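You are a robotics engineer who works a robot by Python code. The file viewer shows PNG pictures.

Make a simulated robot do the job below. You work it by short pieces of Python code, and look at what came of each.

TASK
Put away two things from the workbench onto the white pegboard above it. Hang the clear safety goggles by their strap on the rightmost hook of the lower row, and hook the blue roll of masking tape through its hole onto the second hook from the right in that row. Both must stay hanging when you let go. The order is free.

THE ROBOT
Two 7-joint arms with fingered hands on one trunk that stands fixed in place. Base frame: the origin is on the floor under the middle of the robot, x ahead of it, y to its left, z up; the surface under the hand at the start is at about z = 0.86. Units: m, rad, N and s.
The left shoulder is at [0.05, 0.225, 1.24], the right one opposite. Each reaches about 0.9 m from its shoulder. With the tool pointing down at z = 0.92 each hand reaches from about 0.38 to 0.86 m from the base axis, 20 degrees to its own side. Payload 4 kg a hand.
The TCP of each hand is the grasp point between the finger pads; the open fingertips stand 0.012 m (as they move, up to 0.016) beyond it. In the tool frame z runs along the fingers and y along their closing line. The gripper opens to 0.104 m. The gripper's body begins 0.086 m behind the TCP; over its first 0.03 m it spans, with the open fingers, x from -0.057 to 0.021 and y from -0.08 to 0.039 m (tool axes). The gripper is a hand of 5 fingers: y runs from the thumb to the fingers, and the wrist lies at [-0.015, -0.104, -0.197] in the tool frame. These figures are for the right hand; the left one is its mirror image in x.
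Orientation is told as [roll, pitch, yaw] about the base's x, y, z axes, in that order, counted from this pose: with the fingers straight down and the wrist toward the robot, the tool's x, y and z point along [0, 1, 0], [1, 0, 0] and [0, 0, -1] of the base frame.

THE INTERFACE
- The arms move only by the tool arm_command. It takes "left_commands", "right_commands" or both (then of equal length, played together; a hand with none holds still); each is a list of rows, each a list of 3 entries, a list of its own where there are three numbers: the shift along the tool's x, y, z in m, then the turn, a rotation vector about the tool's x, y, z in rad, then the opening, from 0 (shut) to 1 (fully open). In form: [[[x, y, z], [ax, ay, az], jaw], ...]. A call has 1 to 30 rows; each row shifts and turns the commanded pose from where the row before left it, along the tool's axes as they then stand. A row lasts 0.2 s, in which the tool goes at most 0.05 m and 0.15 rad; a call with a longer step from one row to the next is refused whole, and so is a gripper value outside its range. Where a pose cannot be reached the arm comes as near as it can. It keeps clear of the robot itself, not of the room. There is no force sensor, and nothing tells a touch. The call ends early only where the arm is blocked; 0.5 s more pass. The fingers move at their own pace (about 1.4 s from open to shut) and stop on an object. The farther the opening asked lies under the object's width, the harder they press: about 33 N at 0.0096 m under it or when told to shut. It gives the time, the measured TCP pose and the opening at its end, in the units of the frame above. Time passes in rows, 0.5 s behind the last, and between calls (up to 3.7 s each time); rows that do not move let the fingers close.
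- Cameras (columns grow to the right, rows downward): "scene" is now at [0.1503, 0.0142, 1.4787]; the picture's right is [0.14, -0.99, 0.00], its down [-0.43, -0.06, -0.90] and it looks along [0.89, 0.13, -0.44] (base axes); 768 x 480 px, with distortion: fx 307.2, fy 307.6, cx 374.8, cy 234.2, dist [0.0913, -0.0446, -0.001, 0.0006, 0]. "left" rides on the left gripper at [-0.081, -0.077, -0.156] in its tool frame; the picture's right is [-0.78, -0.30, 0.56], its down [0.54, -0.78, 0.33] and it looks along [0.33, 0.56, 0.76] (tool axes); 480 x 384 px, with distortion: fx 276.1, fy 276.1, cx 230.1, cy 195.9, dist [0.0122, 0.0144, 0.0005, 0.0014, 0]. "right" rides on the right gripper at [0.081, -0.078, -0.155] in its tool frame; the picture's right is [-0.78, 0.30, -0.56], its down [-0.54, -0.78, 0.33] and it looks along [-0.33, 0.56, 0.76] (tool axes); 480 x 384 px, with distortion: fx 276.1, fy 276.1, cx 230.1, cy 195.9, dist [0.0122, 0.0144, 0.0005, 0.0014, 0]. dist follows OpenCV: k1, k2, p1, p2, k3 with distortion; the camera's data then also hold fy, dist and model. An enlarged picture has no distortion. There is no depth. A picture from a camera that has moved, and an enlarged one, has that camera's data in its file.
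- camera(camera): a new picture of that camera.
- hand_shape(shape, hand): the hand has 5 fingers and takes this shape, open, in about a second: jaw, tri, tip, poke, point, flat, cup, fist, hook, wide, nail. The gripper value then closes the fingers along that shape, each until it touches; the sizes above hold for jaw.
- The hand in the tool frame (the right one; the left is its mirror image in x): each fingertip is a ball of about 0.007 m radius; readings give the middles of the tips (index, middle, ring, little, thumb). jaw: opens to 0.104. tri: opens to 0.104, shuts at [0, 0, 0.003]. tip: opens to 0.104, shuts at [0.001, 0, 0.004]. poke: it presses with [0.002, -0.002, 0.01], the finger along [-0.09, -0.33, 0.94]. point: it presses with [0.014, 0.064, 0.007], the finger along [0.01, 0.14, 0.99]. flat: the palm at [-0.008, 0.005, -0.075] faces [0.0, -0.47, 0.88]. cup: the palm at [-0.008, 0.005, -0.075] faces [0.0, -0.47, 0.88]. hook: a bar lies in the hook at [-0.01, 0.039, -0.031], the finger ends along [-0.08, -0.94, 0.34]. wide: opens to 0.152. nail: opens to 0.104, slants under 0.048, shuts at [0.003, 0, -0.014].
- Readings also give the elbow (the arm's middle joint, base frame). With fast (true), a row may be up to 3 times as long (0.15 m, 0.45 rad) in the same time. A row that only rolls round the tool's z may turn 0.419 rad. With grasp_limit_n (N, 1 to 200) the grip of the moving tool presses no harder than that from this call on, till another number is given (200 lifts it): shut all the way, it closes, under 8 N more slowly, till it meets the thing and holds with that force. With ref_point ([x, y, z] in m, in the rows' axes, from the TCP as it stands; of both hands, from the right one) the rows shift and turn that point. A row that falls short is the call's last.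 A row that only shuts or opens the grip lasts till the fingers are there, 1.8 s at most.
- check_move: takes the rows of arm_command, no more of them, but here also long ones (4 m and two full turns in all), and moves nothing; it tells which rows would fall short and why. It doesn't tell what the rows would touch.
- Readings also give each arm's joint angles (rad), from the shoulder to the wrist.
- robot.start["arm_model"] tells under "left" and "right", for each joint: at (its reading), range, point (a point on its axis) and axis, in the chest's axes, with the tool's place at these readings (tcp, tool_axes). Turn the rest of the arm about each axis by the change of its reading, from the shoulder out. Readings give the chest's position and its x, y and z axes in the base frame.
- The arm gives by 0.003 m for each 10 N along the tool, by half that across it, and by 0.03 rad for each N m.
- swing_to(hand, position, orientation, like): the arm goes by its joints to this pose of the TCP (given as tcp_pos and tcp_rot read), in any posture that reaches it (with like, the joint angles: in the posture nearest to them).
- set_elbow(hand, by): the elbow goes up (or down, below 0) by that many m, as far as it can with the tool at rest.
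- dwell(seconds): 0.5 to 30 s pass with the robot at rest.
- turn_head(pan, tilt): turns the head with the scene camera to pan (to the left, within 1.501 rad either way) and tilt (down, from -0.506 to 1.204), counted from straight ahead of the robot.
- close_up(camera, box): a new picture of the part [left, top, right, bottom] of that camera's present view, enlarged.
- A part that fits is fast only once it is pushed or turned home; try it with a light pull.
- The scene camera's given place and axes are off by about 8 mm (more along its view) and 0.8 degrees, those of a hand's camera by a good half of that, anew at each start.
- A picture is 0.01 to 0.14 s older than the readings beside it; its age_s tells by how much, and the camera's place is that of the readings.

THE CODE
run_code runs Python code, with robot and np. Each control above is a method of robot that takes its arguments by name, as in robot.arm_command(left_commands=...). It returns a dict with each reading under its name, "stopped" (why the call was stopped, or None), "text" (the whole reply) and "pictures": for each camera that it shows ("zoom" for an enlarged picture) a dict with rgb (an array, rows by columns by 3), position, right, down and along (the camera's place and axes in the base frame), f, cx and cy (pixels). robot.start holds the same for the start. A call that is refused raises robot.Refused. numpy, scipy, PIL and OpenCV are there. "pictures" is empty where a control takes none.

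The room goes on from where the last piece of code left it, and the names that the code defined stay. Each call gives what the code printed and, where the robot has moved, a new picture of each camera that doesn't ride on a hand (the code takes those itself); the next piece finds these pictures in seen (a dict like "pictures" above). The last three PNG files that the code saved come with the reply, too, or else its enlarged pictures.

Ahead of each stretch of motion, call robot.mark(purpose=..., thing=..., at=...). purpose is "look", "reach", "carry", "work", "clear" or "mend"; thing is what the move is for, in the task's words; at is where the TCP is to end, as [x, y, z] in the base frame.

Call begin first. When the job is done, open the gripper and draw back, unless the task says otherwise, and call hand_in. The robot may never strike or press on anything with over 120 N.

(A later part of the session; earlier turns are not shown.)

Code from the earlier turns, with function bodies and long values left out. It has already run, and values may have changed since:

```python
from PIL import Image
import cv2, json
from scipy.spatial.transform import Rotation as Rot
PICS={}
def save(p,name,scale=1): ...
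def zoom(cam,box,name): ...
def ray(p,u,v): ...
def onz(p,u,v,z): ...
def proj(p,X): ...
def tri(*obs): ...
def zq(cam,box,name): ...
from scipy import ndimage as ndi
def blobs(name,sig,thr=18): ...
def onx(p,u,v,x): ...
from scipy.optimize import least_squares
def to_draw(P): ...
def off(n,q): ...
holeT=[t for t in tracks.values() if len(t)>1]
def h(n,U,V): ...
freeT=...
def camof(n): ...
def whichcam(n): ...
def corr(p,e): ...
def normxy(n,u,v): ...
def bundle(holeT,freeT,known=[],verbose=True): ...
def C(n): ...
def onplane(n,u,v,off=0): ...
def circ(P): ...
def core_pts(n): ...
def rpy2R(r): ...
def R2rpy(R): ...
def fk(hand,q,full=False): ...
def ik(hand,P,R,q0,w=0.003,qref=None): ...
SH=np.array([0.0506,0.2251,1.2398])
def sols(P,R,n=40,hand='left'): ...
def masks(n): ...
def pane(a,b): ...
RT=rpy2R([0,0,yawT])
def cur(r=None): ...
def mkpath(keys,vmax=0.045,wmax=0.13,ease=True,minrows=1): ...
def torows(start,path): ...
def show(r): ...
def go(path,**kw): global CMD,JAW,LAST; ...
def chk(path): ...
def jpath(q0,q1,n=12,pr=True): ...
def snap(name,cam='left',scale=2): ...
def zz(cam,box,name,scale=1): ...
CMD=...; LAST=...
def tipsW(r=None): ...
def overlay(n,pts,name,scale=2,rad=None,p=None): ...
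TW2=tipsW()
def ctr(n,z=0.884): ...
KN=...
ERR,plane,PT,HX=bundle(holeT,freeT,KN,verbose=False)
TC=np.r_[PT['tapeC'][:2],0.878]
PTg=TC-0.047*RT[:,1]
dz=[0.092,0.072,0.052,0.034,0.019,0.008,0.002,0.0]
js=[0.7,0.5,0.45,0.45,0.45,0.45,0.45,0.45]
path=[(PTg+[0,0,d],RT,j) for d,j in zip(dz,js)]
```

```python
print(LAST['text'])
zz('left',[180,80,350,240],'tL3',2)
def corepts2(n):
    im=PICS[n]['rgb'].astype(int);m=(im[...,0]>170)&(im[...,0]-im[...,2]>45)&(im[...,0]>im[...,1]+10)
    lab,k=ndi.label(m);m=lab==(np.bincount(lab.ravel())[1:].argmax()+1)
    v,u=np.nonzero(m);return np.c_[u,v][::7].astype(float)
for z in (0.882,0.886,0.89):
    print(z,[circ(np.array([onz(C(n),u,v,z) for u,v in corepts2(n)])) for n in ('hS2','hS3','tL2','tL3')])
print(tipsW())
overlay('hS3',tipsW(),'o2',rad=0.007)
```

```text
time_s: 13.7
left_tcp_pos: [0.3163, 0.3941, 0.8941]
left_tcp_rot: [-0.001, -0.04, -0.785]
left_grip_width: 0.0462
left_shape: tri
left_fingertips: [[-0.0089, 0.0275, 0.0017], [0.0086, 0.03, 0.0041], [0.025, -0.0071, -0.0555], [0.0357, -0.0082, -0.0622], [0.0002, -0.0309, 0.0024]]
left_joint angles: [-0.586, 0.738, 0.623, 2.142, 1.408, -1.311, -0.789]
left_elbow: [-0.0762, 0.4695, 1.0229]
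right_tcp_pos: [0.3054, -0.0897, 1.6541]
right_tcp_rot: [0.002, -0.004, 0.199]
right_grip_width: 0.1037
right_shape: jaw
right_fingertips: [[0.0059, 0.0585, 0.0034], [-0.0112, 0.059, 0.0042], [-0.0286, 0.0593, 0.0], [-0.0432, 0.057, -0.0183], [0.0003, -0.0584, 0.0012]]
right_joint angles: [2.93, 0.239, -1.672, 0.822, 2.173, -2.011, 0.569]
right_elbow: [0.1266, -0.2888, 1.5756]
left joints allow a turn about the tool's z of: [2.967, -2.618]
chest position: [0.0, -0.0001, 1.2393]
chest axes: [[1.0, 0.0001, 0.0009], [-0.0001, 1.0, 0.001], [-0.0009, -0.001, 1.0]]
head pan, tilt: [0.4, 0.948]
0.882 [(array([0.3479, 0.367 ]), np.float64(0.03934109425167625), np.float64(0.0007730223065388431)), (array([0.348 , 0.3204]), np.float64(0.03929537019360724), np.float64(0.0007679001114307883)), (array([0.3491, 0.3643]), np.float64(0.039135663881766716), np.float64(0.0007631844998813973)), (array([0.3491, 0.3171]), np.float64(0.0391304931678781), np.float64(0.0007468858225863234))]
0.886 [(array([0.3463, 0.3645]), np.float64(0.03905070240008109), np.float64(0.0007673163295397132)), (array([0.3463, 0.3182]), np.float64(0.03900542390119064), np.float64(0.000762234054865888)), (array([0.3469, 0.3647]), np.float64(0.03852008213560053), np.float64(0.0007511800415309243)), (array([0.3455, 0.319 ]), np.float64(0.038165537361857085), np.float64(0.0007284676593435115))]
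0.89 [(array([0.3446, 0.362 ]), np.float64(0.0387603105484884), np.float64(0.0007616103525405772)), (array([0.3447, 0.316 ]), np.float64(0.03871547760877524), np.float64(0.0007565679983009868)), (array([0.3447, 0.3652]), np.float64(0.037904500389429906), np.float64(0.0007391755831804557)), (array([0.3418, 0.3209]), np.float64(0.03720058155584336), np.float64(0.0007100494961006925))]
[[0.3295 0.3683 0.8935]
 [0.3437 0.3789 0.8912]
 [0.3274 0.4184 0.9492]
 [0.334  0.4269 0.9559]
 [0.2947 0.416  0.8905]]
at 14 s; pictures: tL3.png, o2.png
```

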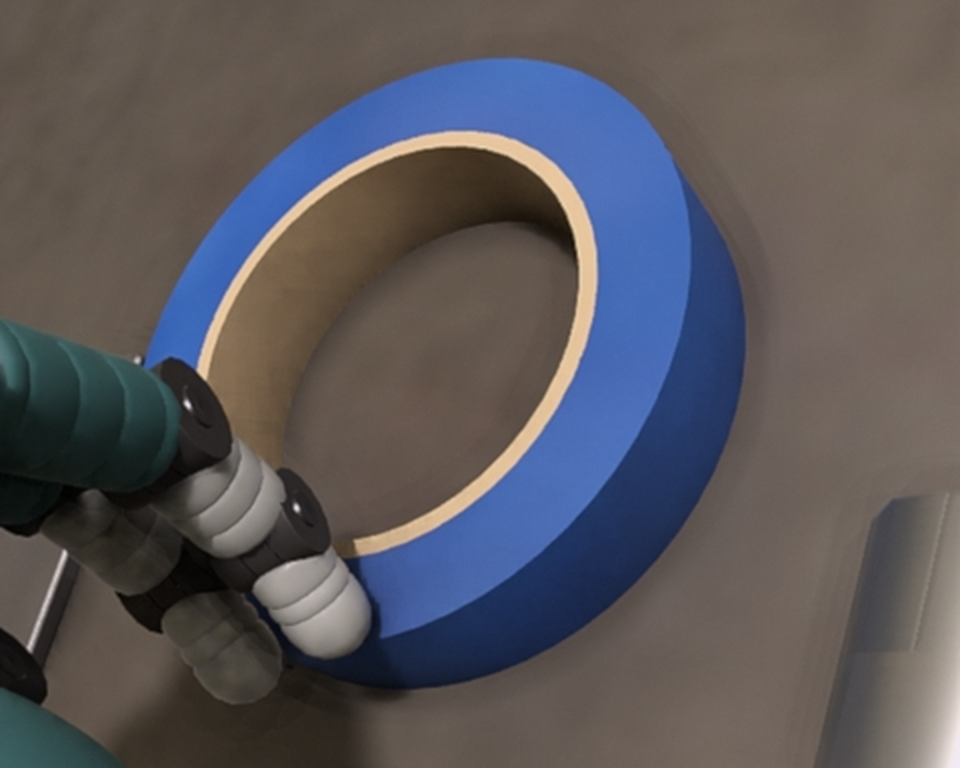

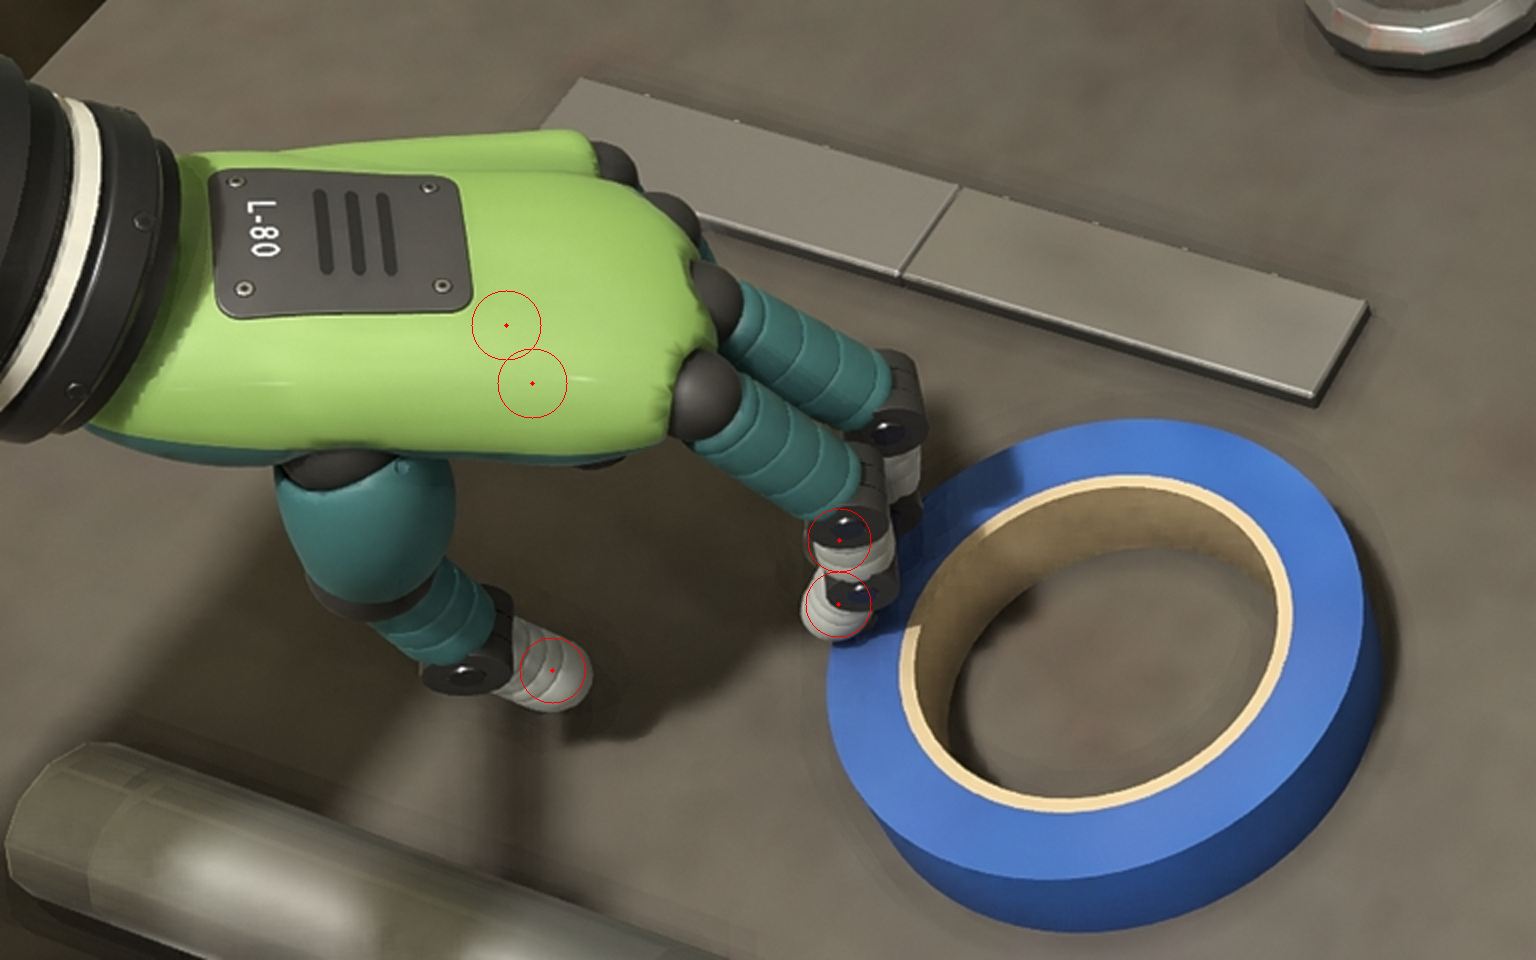

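```python
TC=np.array([0.3462,0.3186,0.878]);PTg=TC-0.047*RT[:,1]
robot.mark(purpose="mend",thing="blue roll of masking tape",at=list(map(float,PTg)))
P0=CMD[0]
path=[(P0+[0,0,0.018],RT,0.45),(P0+[0,-0.002,0.032],RT,0.45),(P0+[0,-0.016,0.037],RT,0.45),(PTg+[0,0.012,0.036],RT,0.45),(PTg+[0,0.002,0.031],RT,0.45),(PTg+[0,0,0.027],RT,0.45)]
go(path)
zz('left',[180,100,350,260],'tL4',2);zz('scene',[190,200,350,300],'hS4',2);
print([circ(np.array([onz(C(n),u,v,0.886) for u,v in corepts2(n)])) for n in ('hS4','tL4')])
```

```text
{'time_s': 15.4, 'stopped': None, 'left_tcp_pos': [0.3131, 0.3515, 0.9042], 'left_tcp_rot': [0.0, 0.002, -0.781], 'left_grip_width': 0.0471, 'left_joint angles': [-0.572, 0.761, 0.543, 2.279, 1.3, -1.312, -0.607], 'left_elbow': [-0.0706, 0.473, 1.0242], 'left_fingertips': [[-0.0087, 0.0319, 0.0042], [0.0086, 0.03, 0.0041], [0.025, -0.0071, -0.0555], [0.0357, -0.0082, -0.0622], [0.0002, -0.0309, 0.0024]]}
err [ 0.0001 -0.0003 -0.0008] [0.001 0.001 0.004]
[(array([0.3465, 0.318 ]), np.float64(0.03905937626232915), np.float64(0.0007242943192007042)), (array([0.3438, 0.3185]), np.float64(0.03801985907036374), np.float64(0.0007591740212287257))]
at 15 s; pictures: scene, tL4.png, hS4.png
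```

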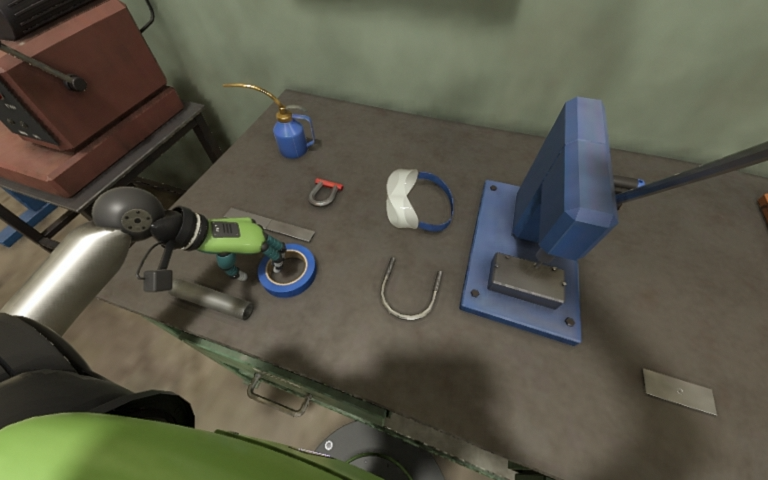

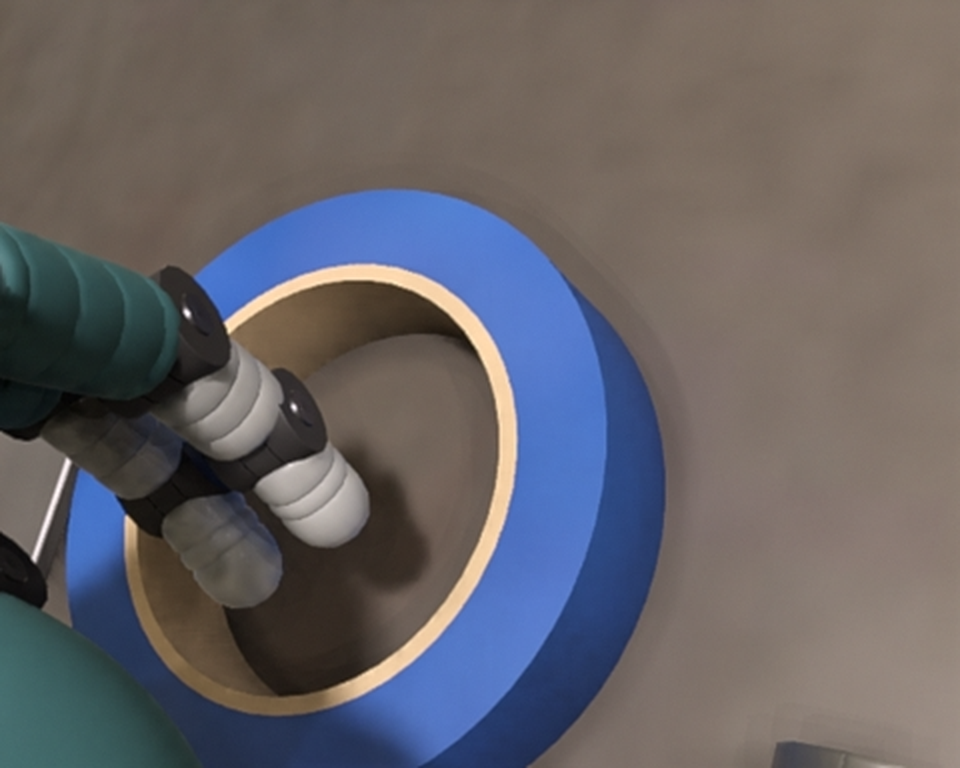

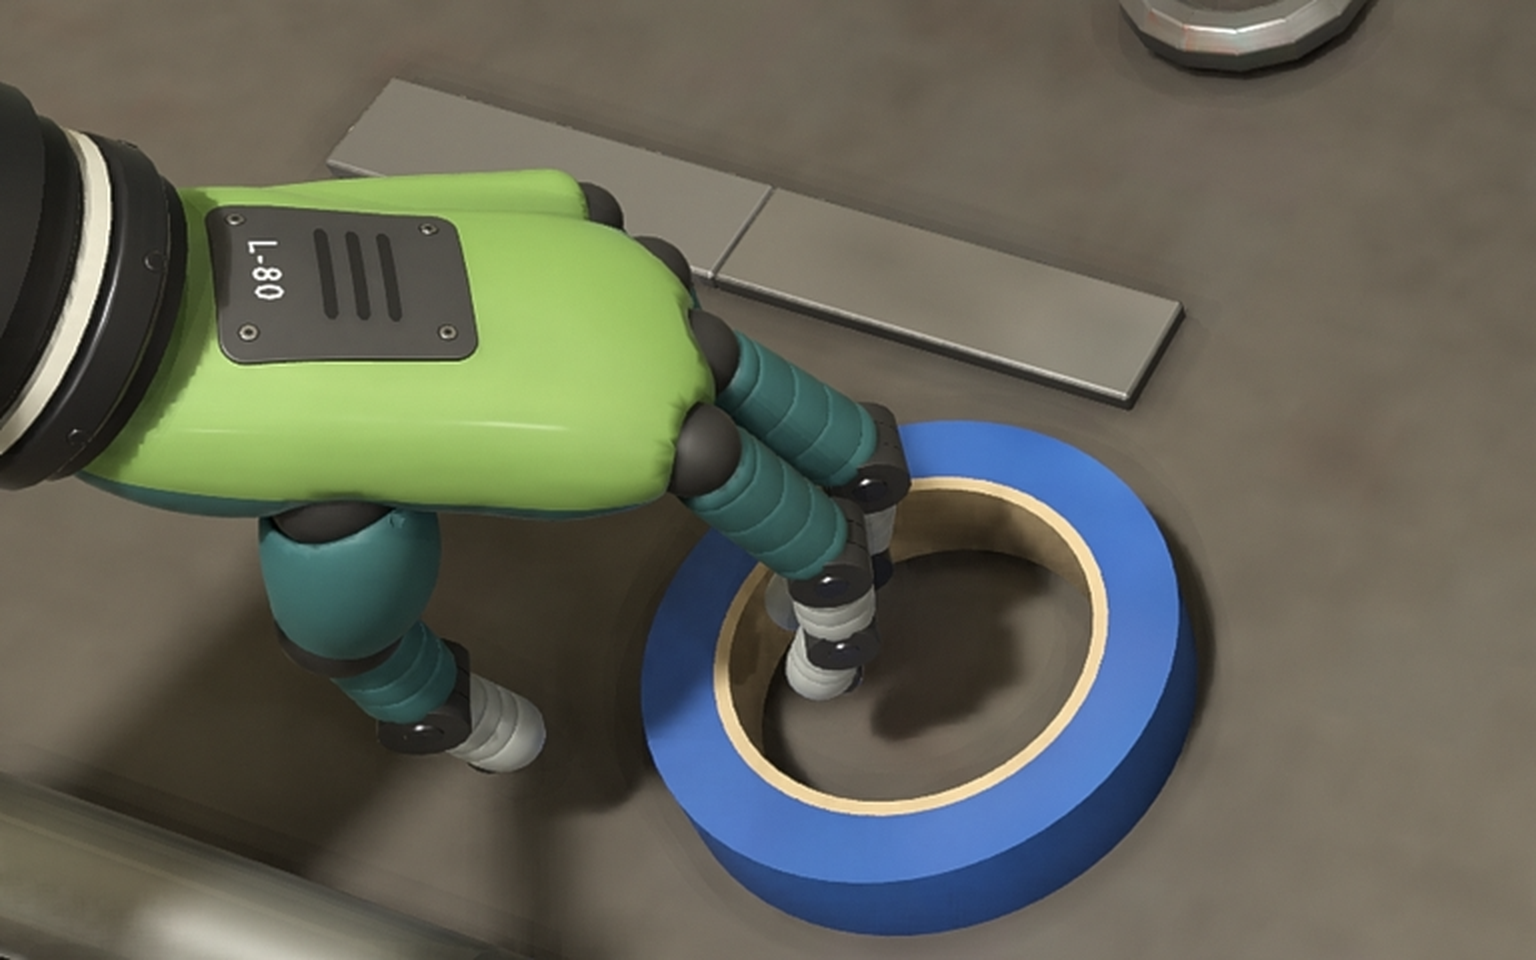

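```python
TC=np.array([0.3455,0.3183,0.876]);PTg=TC-0.047*RT[:,1]
robot.mark(purpose="reach",thing="blue roll of masking tape",at=list(map(float,PTg)))
path=[(PTg+[0,0,d],RT,j) for d,j in zip([0.018,0.008,0.002,0,0],[0.45,0.45,0.42,0.38,0.0])]
go(path,grasp_limit_n=25)
zz('left',[150,130,350,290],'tL5',2);zz('scene',[190,200,350,300],'hS5',2);
print([circ(np.array([onz(C(n),u,v,0.886) for u,v in corepts2(n)])) for n in ('hS5','tL5')])
```

```text
{'time_s': 17.9, 'stopped': None, 'left_tcp_pos': [0.3131, 0.3511, 0.8764], 'left_tcp_rot': [0.001, 0.002, -0.781], 'left_grip_width': 0.0177, 'left_joint angles': [-0.583, 0.73, 0.489, 2.236, 1.26, -1.262, -0.663], 'left_elbow': [-0.0773, 0.4636, 1.0189], 'left_fingertips': [[-0.0077, 0.014, 0.0033], [0.0085, 0.0128, 0.0033], [0.0253, -0.0066, -0.0574], [0.0355, -0.0083, -0.0639], [0.0002, -0.0151, 0.002]]}
err [ 0.0008 -0.0004  0.0004] [0.002 0.001 0.004]
[(array([0.345 , 0.3203]), np.float64(0.039008393372578436), np.float64(0.000753238174082659)), (array([0.3447, 0.3199]), np.float64(0.03789408914523152), np.float64(0.000741177857622799))]
at 18 s; pictures: scene, tL5.png, hS5.png
```

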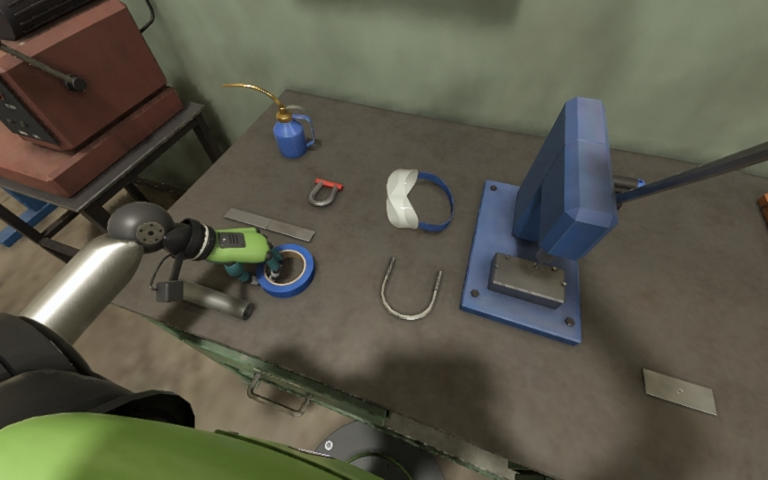

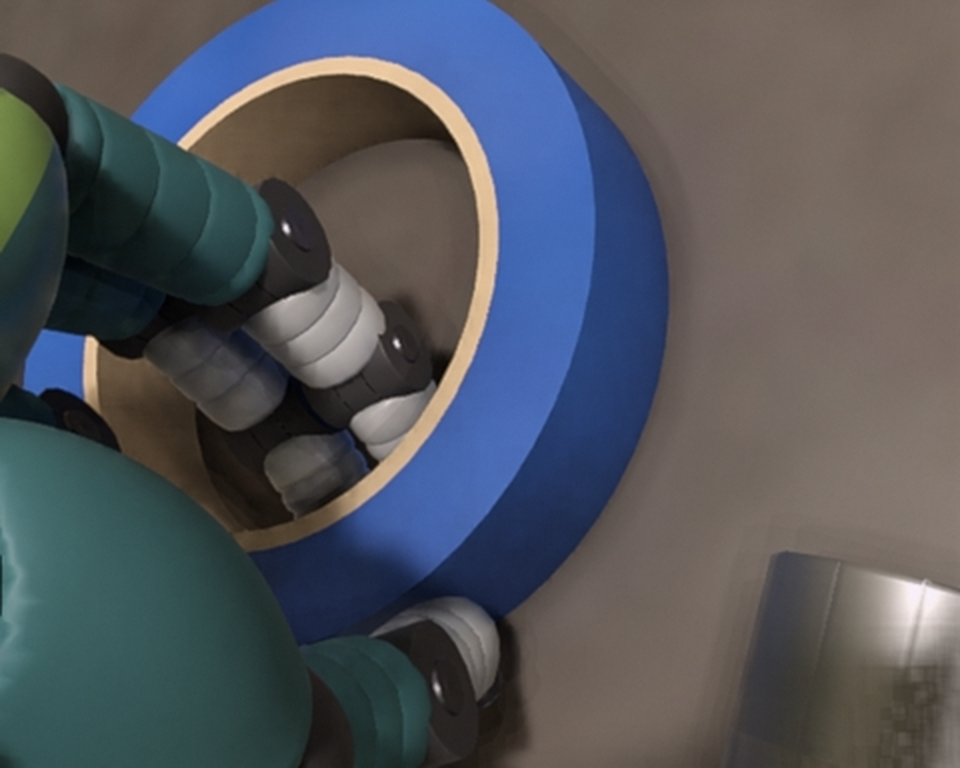

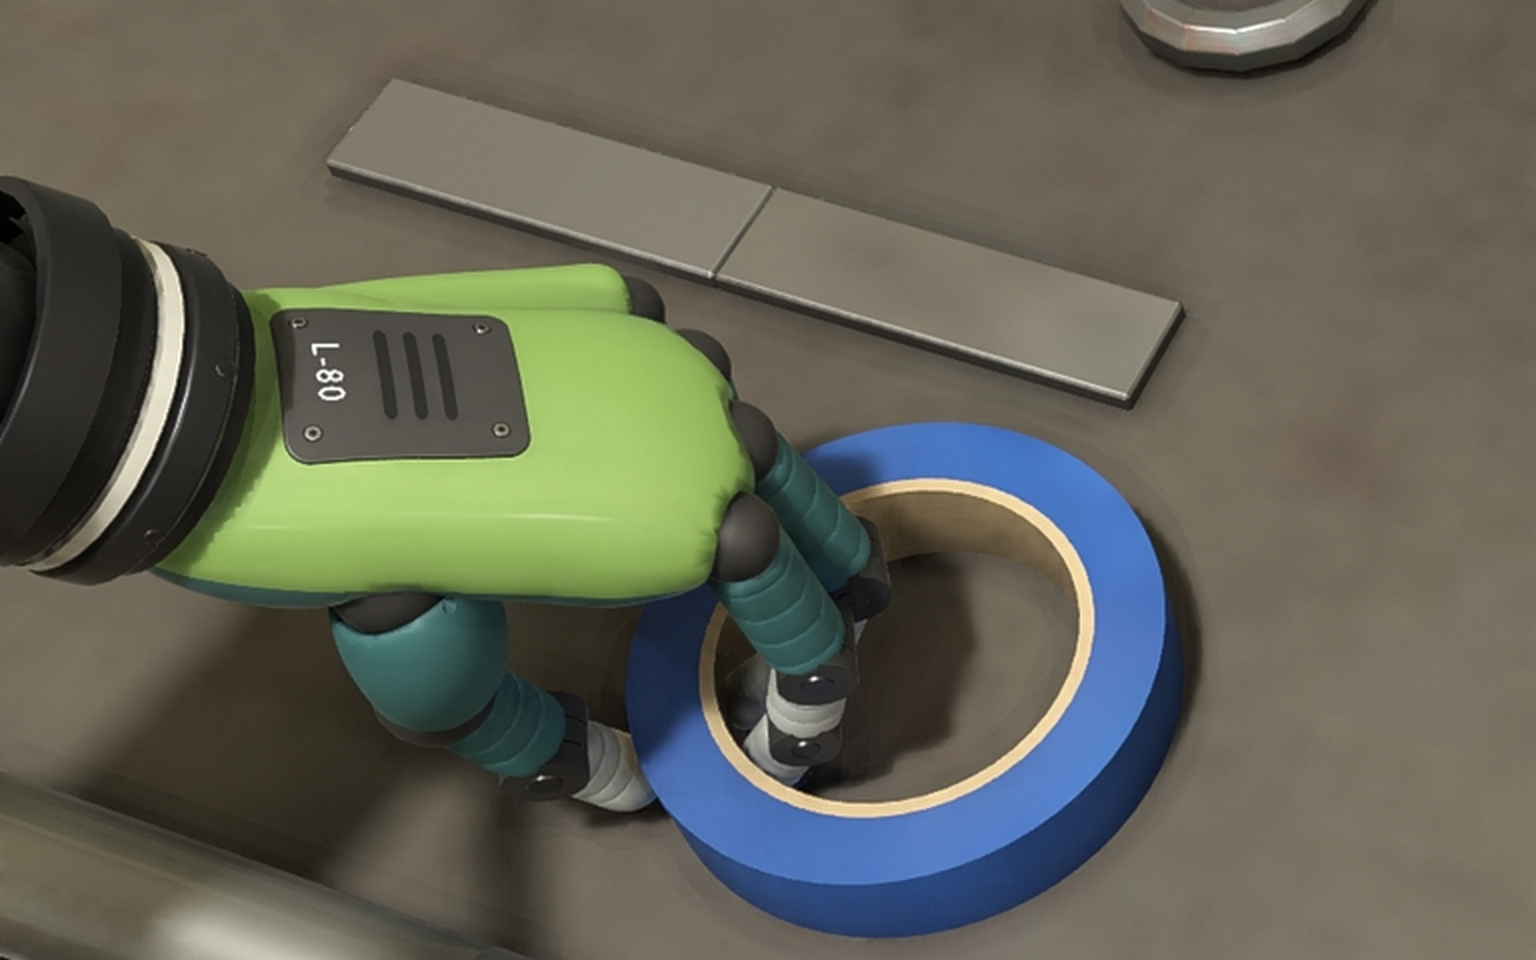

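```python
Nb=np.array([1,-plane[1],0]);Nb/=np.linalg.norm(Nb);Lb=np.array([-Nb[1],Nb[0],0]);yawB=np.arctan2(Nb[1],Nb[0]);print(plane,np.degrees(yawB))
root=onplane('h1s',402,273,0.004)
for o in (0.075,0.08,0.085,0.09):
    t=onplane('h1s',361.5,202,o);print(o,t,(t-root)@Lb)
Stip=onplane('h1s',361.5,202,0.084);Sbend=onplane('h1s',365,247,0.077);print(Stip,Sbend,root)
WR=np.array([0.0151,-0.1045,-0.1973])
def Rh(th,yaw,roll=0): return Rot.from_euler('z',yaw).as_matrix()@rpy2R([0,-(np.pi/2-np.radians(th)),0])@Rot.from_euler('z',roll).as_matrix()
for th in (0,10,15,20,25,30):
    R=Rh(th,yawB*0.5)
    o=[]
    for xin in (0.02,0.03,0.04):
        P=Stip+Nb*xin+[0,0,0.007]-R@np.array([0,0.0826,0.015])+Nb*0.012
        P2=P-[0,0,0.022]
        o.append((P.round(3),round(np.linalg.norm(P+R@WR-SH),3),round(np.linalg.norm(P2+R@WR-SH),3)))
    print(th,o)
```

```text
[ 0.9761 -0.061   0.0006] 3.490580399112161
0.075 [0.8874 0.2232 1.6168] 0.0020469675228325557
0.08 [0.8824 0.2217 1.6162] 0.0009192136439417456
0.085 [0.8775 0.2203 1.6156] -0.00020854023494904273
0.09 [0.8726 0.2189 1.6149] -0.0013362941138398744
[0.8785 0.2206 1.6157] [0.8855 0.2213 1.5983] [0.9583 0.2254 1.594 ]
0 [(array([0.895, 0.222, 1.54 ]), np.float64(0.676), np.float64(0.67)), (array([0.905, 0.223, 1.54 ]), np.float64(0.686), np.float64(0.68)), (array([0.915, 0.223, 1.54 ]), np.float64(0.695), np.float64(0.689))]
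10 [(array([0.881, 0.222, 1.544]), np.float64(0.661), np.float64(0.654)), (array([0.891, 0.222, 1.544]), np.float64(0.671), np.float64(0.663)), (array([0.901, 0.223, 1.544]), np.float64(0.68), np.float64(0.673))]
15 [(array([0.875, 0.221, 1.547]), np.float64(0.658), np.float64(0.65)), (array([0.885, 0.222, 1.547]), np.float64(0.668), np.float64(0.659)), (array([0.895, 0.223, 1.547]), np.float64(0.677), np.float64(0.669))]
20 [(array([0.868, 0.221, 1.55 ]), np.float64(0.658), np.float64(0.649)), (array([0.878, 0.222, 1.55 ]), np.float64(0.667), np.float64(0.659)), (array([0.888, 0.222, 1.55 ]), np.float64(0.677), np.float64(0.668))]
25 [(array([0.862, 0.221, 1.554]), np.float64(0.662), np.float64(0.652)), (array([0.872, 0.222, 1.554]), np.float64(0.67), np.float64(0.661)), (array([0.882, 0.222, 1.554]), np.float64(0.679), np.float64(0.67))]
30 [(array([0.856, 0.221, 1.559]), np.float64(0.668), np.float64(0.657)), (array([0.866, 0.221, 1.559]), np.float64(0.676), np.float64(0.666)), (array([0.876, 0.222, 1.559]), np.float64(0.685), np.float64(0.675))]
at 18 s; pictures: none, as the robot has not moved
```

```python
RH=Rh(15,0.03)
Pin=Stip+Nb*0.032+[0,0,0.008]-RH@np.array([0,0.0826,0.015])
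Ppre=Pin-Nb*0.07;print(Pin,Ppre)
P0=CMD[0]
keys=[(P0,RT,0),(P0+[0.004,0,0.06],RT,0),(np.array([0.52,0.29,1.25]),rpy2R([0,-0.72,-0.38]),0),(np.array([0.715,0.23,1.495]),rpy2R([0,-1.2,-0.03]),0),(Ppre,RH,0)]
path=mkpath(keys,vmax=0.046);print(len(path));chk(path)
q=np.array(LAST['left_joint angles'])
for P,R,j in path:
    q,e,er=ik('left',P,R,q,w=0.01);print(P.round(3),R2rpy(R).round(2),q.round(2),round(e,4),fk('left',q,True)[2][3].round(2))
```

```text
[0.8746 0.2214 1.5478] [0.8047 0.2172 1.5478]
21
every row is in reach
left fingertips at the last pose, as now bent (base frame): [[0.812, 0.21, 1.561], [0.811, 0.226, 1.56], [0.747, 0.241, 1.556], [0.74, 0.252, 1.557], [0.803, 0.217, 1.533]]
[0.313 0.352 0.898] [ 0.    0.   -0.79] [-0.58  0.75  0.54  2.27  1.3  -1.3  -0.63] 0.0 [-0.07  0.47  1.02]
[0.317 0.351 0.942] [ 0.   -0.   -0.79] [-0.54  0.82  0.61  2.32  1.37 -1.37 -0.54] 0.0001 [-0.05  0.49  1.03]
[0.328 0.349 0.985] [ 0.   -0.03 -0.77] [-0.48  0.88  0.67  2.34  1.45 -1.41 -0.44] 0.0001 [-0.04  0.5   1.04]
[0.346 0.344 1.026] [ 0.01 -0.09 -0.74] [-0.41  0.93  0.7   2.35  1.51 -1.41 -0.35] 0.0001 [-0.01  0.51  1.05]
[0.369 0.337 1.063] [ 0.02 -0.18 -0.69] [-0.32  0.97  0.7   2.34  1.53 -1.36 -0.26] 0.0001 [0.01 0.52 1.06]
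[0.395 0.329 1.098] [ 0.03 -0.28 -0.64] [-0.23  1.02  0.66  2.33  1.53 -1.28 -0.17] 0.0001 [0.03 0.53 1.07]
[0.423 0.321 1.132] [ 0.03 -0.39 -0.58] [-0.14  1.07  0.6   2.32  1.49 -1.18 -0.07] 0.0001 [0.04 0.54 1.08]
[0.451 0.312 1.165] [ 0.02 -0.49 -0.52] [-0.04  1.12  0.51  2.31  1.42 -1.07  0.05] 0.0002 [0.06 0.54 1.09]
[0.479 0.303 1.198] [ 0.02 -0.59 -0.47] [ 0.1   1.17  0.37  2.29  1.33 -0.97  0.19] 0.0003 [0.08 0.55 1.11]
[0.507 0.294 1.232] [ 0.   -0.68 -0.41] [ 0.33  1.18  0.17  2.26  1.2  -0.93  0.32] 0.0004 [0.11 0.55 1.12]
[0.532 0.286 1.267] [-0.   -0.75 -0.36] [ 0.58  1.1  -0.    2.21  1.08 -0.99  0.39] 0.0003 [0.15 0.54 1.12]
[0.557 0.278 1.303] [-0.01 -0.83 -0.3 ] [ 0.78  1.   -0.12  2.17  0.95 -1.05  0.44] 0.0002 [0.2  0.52 1.12]
[0.582 0.269 1.339] [-0.   -0.9  -0.25] [ 0.93  0.9  -0.21  2.11  0.81 -1.1   0.48] 0.0002 [0.24 0.5  1.12]
[0.607 0.26  1.375] [-0.   -0.96 -0.2 ] [ 1.05  0.8  -0.28  2.04  0.67 -1.12  0.49] 0.0001 [0.27 0.47 1.13]
[0.633 0.251 1.41 ] [ 0.   -1.03 -0.15] [ 1.15  0.71 -0.34  1.95  0.54 -1.12  0.5 ] 0.0001 [0.3  0.45 1.15]
[0.661 0.243 1.443] [ 0.  -1.1 -0.1] [ 1.24  0.62 -0.39  1.85  0.41 -1.09  0.5 ] 0.0001 [0.33 0.42 1.16]
[0.692 0.235 1.475] [ 0.   -1.16 -0.06] [ 1.31  0.53 -0.43  1.72  0.3  -1.03  0.51] 0.0001 [0.35 0.4  1.18]
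[0.725 0.228 1.503] [-0.   -1.22 -0.02] [ 1.39  0.45 -0.46  1.56  0.2  -0.93  0.51] 0.0001 [0.37 0.37 1.2 ]
[0.763 0.222 1.526] [-0.   -1.26  0.01] [ 1.46  0.37 -0.48  1.38  0.11 -0.81  0.52] 0.0002 [0.38 0.34 1.22]
[0.791 0.219 1.541] [-0.   -1.29  0.02] [ 1.51  0.31 -0.49  1.22  0.05 -0.71  0.53] 0.0001 [0.39 0.32 1.24]
[0.805 0.217 1.548] [-0.   -1.31  0.03] [ 1.54  0.28 -0.49  1.14  0.02 -0.65  0.54] 0.0001 [0.39 0.31 1.25]
at 18 s; pictures: scene
```

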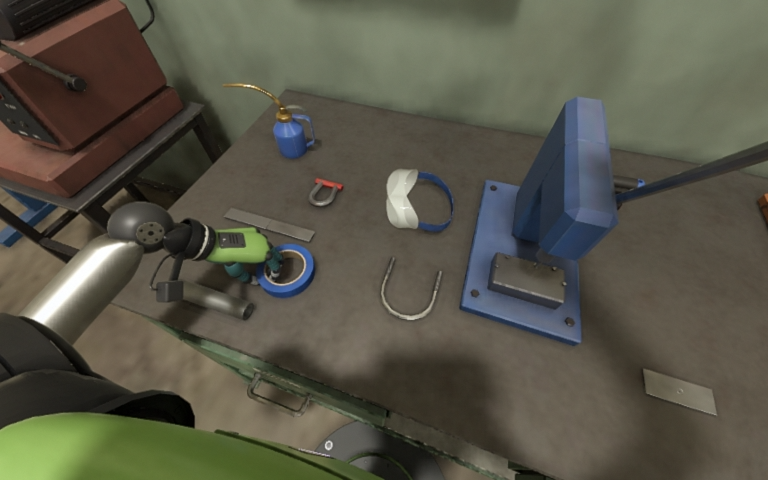

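```python
robot.mark(purpose="carry",thing="blue roll of masking tape",at=list(map(float,Pin+Nb*0.01-[0,0,0.022])))
go(path)
LAST=robot.turn_head(pan=0.141,tilt=0.05)
snap('L6');zz('scene',[270,150,430,250],'hS6',2);
```

```text
{'time_s': 22.8, 'stopped': None, 'left_tcp_pos': [0.8073, 0.2155, 1.5481], 'left_tcp_rot': [-0.01, -1.306, 0.037], 'left_grip_width': 0.0147, 'left_joint angles': [1.559, 0.305, -0.545, 1.124, 0.03, -0.649, 0.585], 'left_elbow': [0.3845, 0.3201, 1.2544], 'left_fingertips': [[-0.0086, 0.0146, 0.003], [0.0095, 0.013, 0.0034], [0.0247, -0.0041, -0.0652], [0.0371, -0.0047, -0.0708], [-0.0004, -0.0138, 0.0016]]}
err [ 0.0026 -0.0017  0.0003] [-0.003  0.003 -0.003]
at 24 s; pictures: scene, L6.png, hS6.png
```

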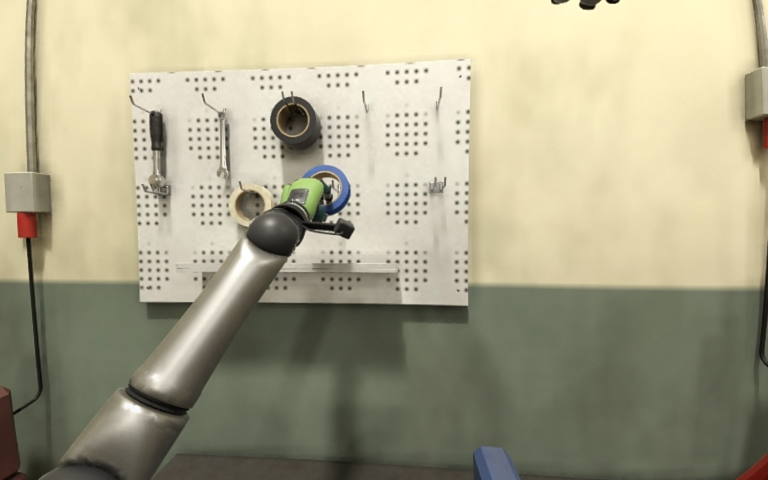

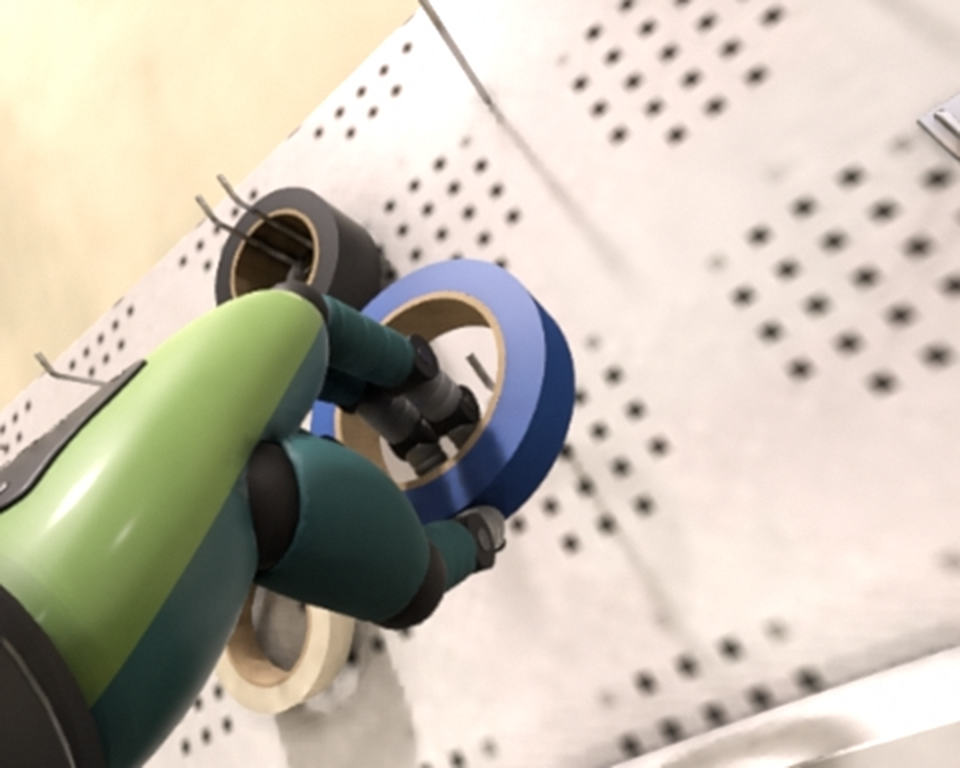

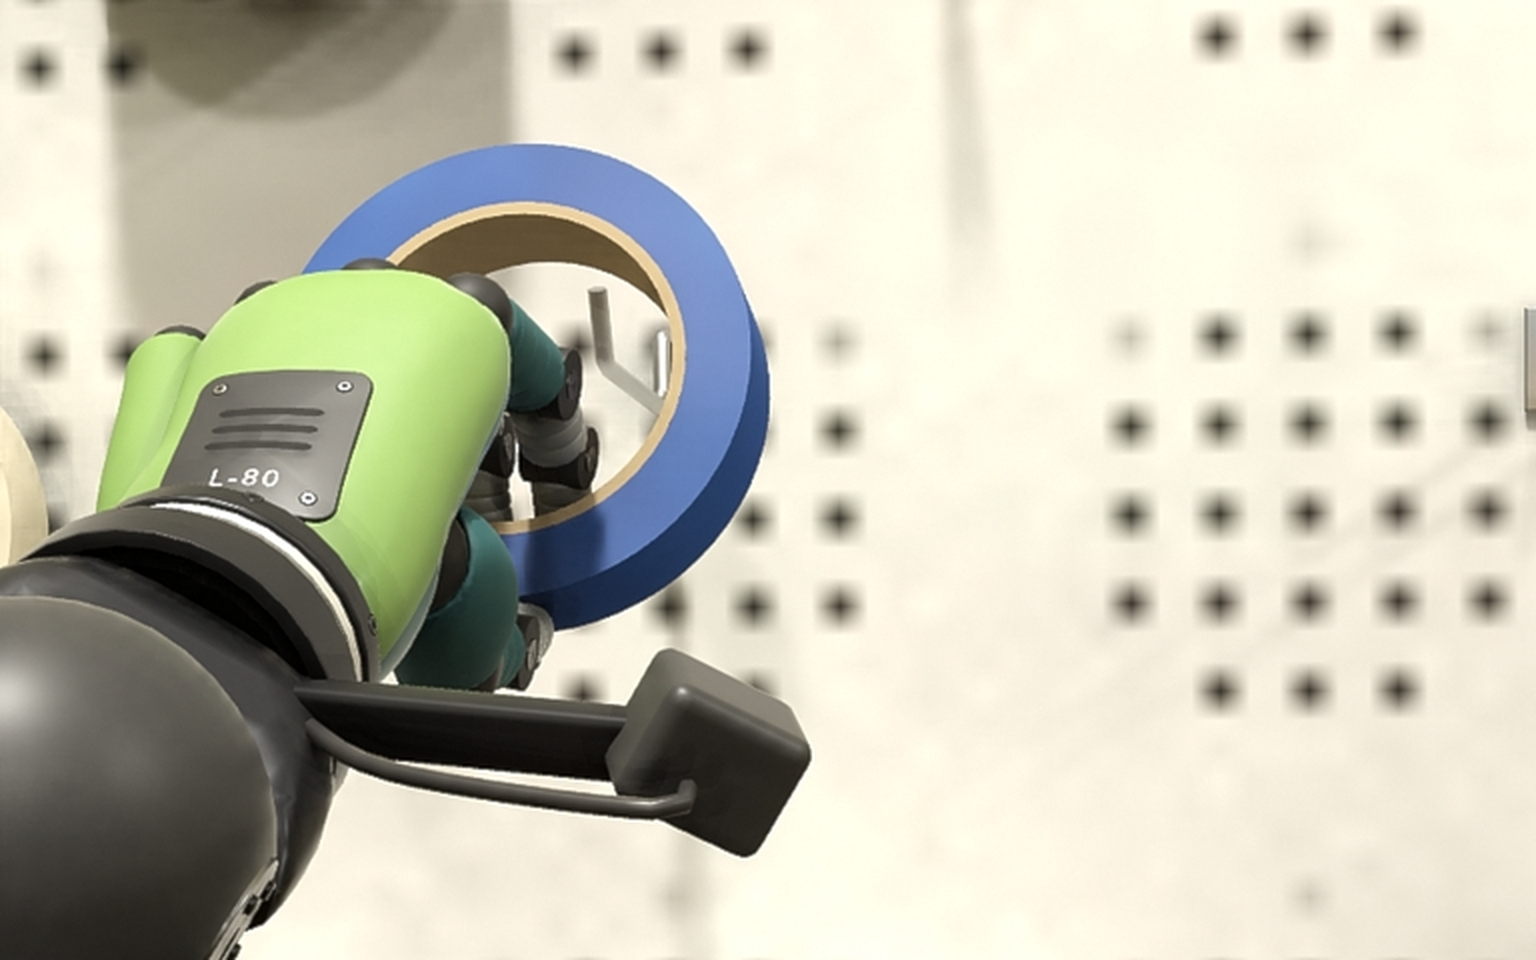

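```python
zz('left',[150,120,310,280],'tL6',2)
def addholes(n,sig,tol=0.007,thr=18):
    global holeT
    b=blobs(n,sig,thr);P=np.array([onplane(n,u,v) for u,v in b]);c=0;ds=[]
    for j,q in enumerate(P):
        d=np.linalg.norm(HX-q,axis=1);i=d.argmin()
        if d[i]<tol: holeT[i].append((n,*b[j]));c+=1;ds.append(q-HX[i])
    print(n,c,len(b),np.mean(ds,0),np.std(ds,0))
addholes('L6',2.5)
freeT['Stip']+=[h('hS6',598,290),h('L6',473,357)]
ERR,plane,PT,HX=bundle(holeT,freeT,KN)
```

```text
L6 47 114 [ 0.0001 -0.0006  0.0036] [0.0001 0.0013 0.0005]
E [[ 0.003   0.0023  0.0091  0.0123 -0.0064  0.0075]
 [-0.0031  0.0017  0.0012 -0.007  -0.0011  0.0058]
 [-0.0007 -0.0024  0.012   0.0121  0.0016 -0.0065]] 
sd [[0.0006 0.0006 0.0003 0.0008 0.0006 0.0003]
 [0.0006 0.0006 0.0003 0.0007 0.0005 0.0004]
 [0.0016 0.0018 0.0008 0.002  0.0017 0.001 ]] 
plane [ 0.9763 -0.0601  0.0006] [0.0008 0.0015 0.001 ] hole rms 0.2862402549915599
tipL [ 0.8873 -0.0201  1.6195] [0.0015 0.0006 0.0005] [0.1 0.  0.1]
tipR [ 0.889  -0.0422  1.6194] [0.0015 0.0006 0.0005] [0.2 0.7 0.8]
bendL [ 0.8941 -0.0202  1.6022] [0.0016 0.0006 0.0005] [0.8 0.1 0.6]
bendR [ 0.896  -0.0421  1.6023] [0.0016 0.0006 0.0005] [0.5 0.7 0.8]
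plateTR [ 0.9798 -0.0436  1.6208] [0.0018 0.0006 0.0005] [0.3 0.6 0.5]
Stip [0.8849 0.2234 1.6196] [0.0037 0.0013 0.0009] [0.6 0.5 0.5 0.6]
cornerBR [ 0.9834 -0.1059  1.301 ] [0.0047 0.0011 0.0019] [0.1 0.  0.2]
beigeTip [0.8662 0.4498 1.618 ] [0.0024 0.0016 0.0008] [0.6 0.6 1. ]
shelfRfrontTop [0.8482 0.0628 1.4259] [0.0043 0.0013 0.0014] [2.1 1.6]
benchBL [0.9525 0.7078 0.8632] [0.0042 0.0037 0.0041] [0.4 0.4 0.2 0.8 1. ]
strapFarTop [0.6897 0.1528 0.9086] [0.0013 0.0007 0.0018] [0.9 1.1 0.3 0.4]
strapFarBot [0.6886 0.1554 0.8882] [0.0013 0.0007 0.0018] [0.9 0.9 0.3 0.3]
strapNearTop [0.5454 0.1035 0.9057] [0.0005 0.0006 0.0007] [2.  0.2 0.5 0.3 1.5]
strapNearBot [0.5435 0.1064 0.8892] [0.001  0.0006 0.0018] [0.7 1.1 0.5 0.2]
stripMid [0.4233 0.428  0.8659] [0.0007 0.0005 0.0014] [1.4 1.  0.6]
stripR [0.4296 0.3192 0.8649] [0.0006 0.0005 0.0012] [1.5 1.1 1.1]
bolt [ 0.723  -0.0227  0.8885] [0.0011 0.0008 0.0008] [1.9 0.7 0.5 0.8 3.5]
bolt2 [ 0.4348 -0.0393  0.8887] [0.0037 0.0012 0.0069] [0.  0.1]
bolt3 [ 0.4436 -0.198   0.8902] [0.0036 0.0027 0.0065] [0.1 0.3]
spout [0.6433 0.6268 1.0438] [0.0027 0.0032 0.0026] [0.9 1.3 0.6]
tapeC [0.3478 0.3665 0.8869] [0.0005 0.0005 0.0013] [0.6 0.8 0.1]
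known [ 0.4  1.6  0.6  1.1  2.2 -1.   2.1 -1.8]
at 24 s; pictures: tL6.png
```

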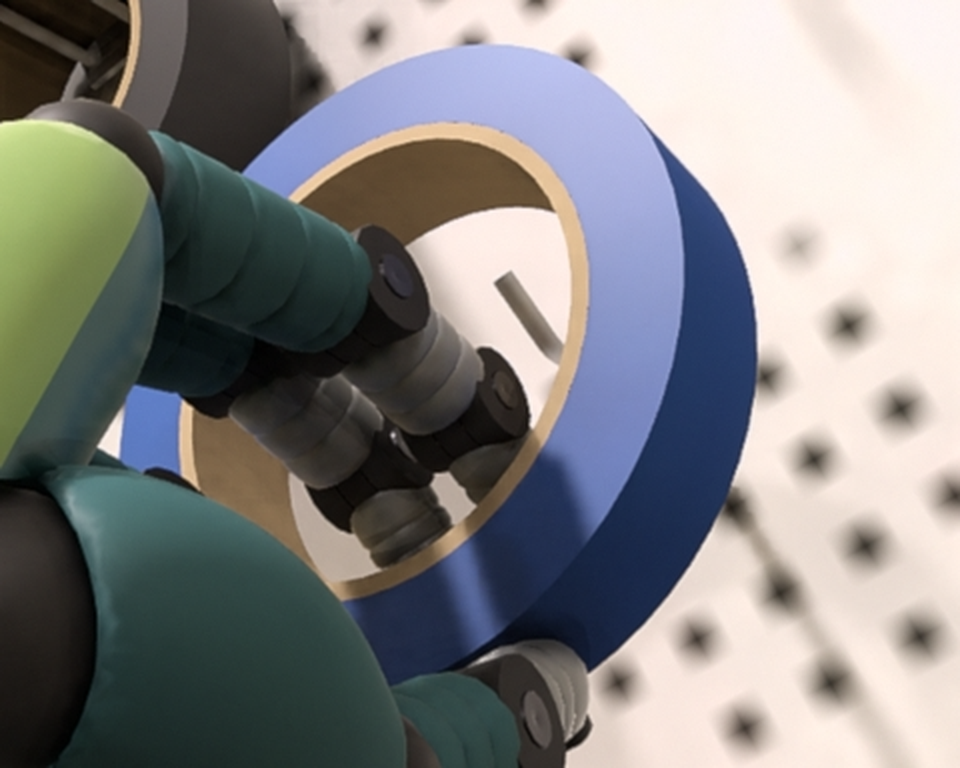

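```python
def ringpts(n,lo=150):
    im=PICS[n]['rgb'].astype(int);m=(im[...,0]>lo)&(im[...,0]-im[...,2]>50)&(im[...,0]>im[...,1]+14)
    blue=ndi.binary_dilation(im[...,2]-im[...,0]>25,iterations=9)
    m=ndi.binary_erosion(m&blue);lab,k=ndi.label(m);cnt=np.bincount(lab.ravel());cnt[0]=0
    m=np.isin(lab,np.nonzero(cnt>60)[0]);v,u=np.nonzero(m);return np.c_[u,v][::5].astype(float)
def fitring(views,x0=[0,0.045,-0.01,0,0]):
    P,R=cur();RS=[]
    for n,pts in views:
        p=C(n);RS+=[ray(p,u,v) for u,v in pts]
    O=(np.array([o for o,d in RS])-P)@R;Dd=np.array([d for o,d in RS])@R
    def f(x):
        N=Rot.from_rotvec([x[3],x[4],0]).apply([0,0,1]);c=x[:3]
        t=((c-O)@N)/(Dd@N);X=O+t[:,None]*Dd;return np.linalg.norm(X-c,axis=1)-0.0392
    so=least_squares(f,x0,loss='soft_l1',f_scale=0.001,x_scale=[.01,.01,.01,.1,.1]);return so.x,np.std(f(so.x))
v6=[(n,ringpts(n)) for n in('tL6','hS6')];print([len(a[1]) for a in v6])
print(fitring(v6),fitring(v6[:1]),fitring(v6[1:]))
print(cur()[0],LAST['left_tcp_rot'])
print('tip',tri((C('tL6'),252,139),(C('hS6'),298.7,144.7)),'bend',tri((C('tL6'),277,176),(C('hS6'),302,181)))
for o in (0.07,0.075,0.08,0.085):
    t=onplane('h1s',361.5,202,o);print(o,t,(t-onplane('h1s',402,273,0.004))@Lb)
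```

```text
[274, 186]
(array([ 0.007 ,  0.0443, -0.0085,  0.0613,  0.0127]), np.float64(0.0005431997758064915)) (array([ 0.0079,  0.0481, -0.0052,  0.0619,  0.051 ]), np.float64(0.0004521746010538077)) (array([ 0.0084,  0.0457, -0.0048,  0.0519,  0.0201]), np.float64(0.0004735364972626512))
[0.8073 0.216  1.5478] [-0.01, -1.308, 0.038]
tip (array([0.8812, 0.2226, 1.619 ]), [0.0, 0.0]) bend (array([0.8891, 0.2235, 1.6019]), [0.0, 0.0])
0.07 [0.8926 0.2257 1.6204] 0.003201577391389948
0.075 [0.8877 0.2243 1.6198] 0.0020730442143405484
0.08 [0.8828 0.2229 1.6191] 0.0009445110372911491
0.085 [0.8778 0.2214 1.6185] -0.0001840221397582503
at 24 s; pictures: none, as the robot has not moved
```

```python
Nb=np.array([1,-plane[1],0]);Nb/=np.linalg.norm(Nb);Lb=np.array([-Nb[1],Nb[0],0])
Stip=np.array([0.8812,0.2226,1.619]);E=np.array([0.007,0.081,0.0188])
bias=cur()[0]-CMD[0];print(bias)
def tp(adv,dz,th): 
    R=Rh(th,0.03);return (Stip+Nb*adv+[0,0,dz]-R@E-bias*0.7,R,0)
keys=[(*CMD,0),tp(-0.008,0.008,15),tp(0.036,0.007,15)]
path=mkpath(keys,vmax=0.014);print(len(path),path[-1][0]);chk(path)
fin=tp(0.046,-0.016,10)
robot.mark(purpose="carry",thing="blue roll of masking tape",at=list(map(float,fin[0])))
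go(path)
zz('left',[150,100,310,260],'tL7',2);zz('scene',[290,155,386,215],'hS7',2);
```

```text
[ 0.0026 -0.0012  0.    ]
7 [0.8764 0.2174 1.5526]
every row is in reach
left fingertips at the last pose, as now bent (base frame): [[0.883, 0.209, 1.565], [0.883, 0.228, 1.564], [0.811, 0.241, 1.566], [0.806, 0.253, 1.566], [0.875, 0.218, 1.539]]
{'time_s': 26.1, 'stopped': None, 'left_tcp_pos': [0.8771, 0.2189, 1.5527], 'left_tcp_rot': [-0.01, -1.308, 0.038], 'left_grip_width': 0.0148, 'left_joint angles': [1.742, 0.152, -0.548, 0.576, -0.012, -0.33, 0.572], 'left_elbow': [0.3914, 0.2655, 1.3173], 'left_fingertips': [[-0.0077, 0.0132, 0.0032], [0.0095, 0.013, 0.0034], [0.0247, -0.0041, -0.0652], [0.0371, -0.0047, -0.0708], [0.0006, -0.0139, 0.0024]]}
err [0.0007 0.0015 0.0001] [-0.003  0.001 -0.002]
at 26 s; pictures: scene, tL7.png, hS7.png
```

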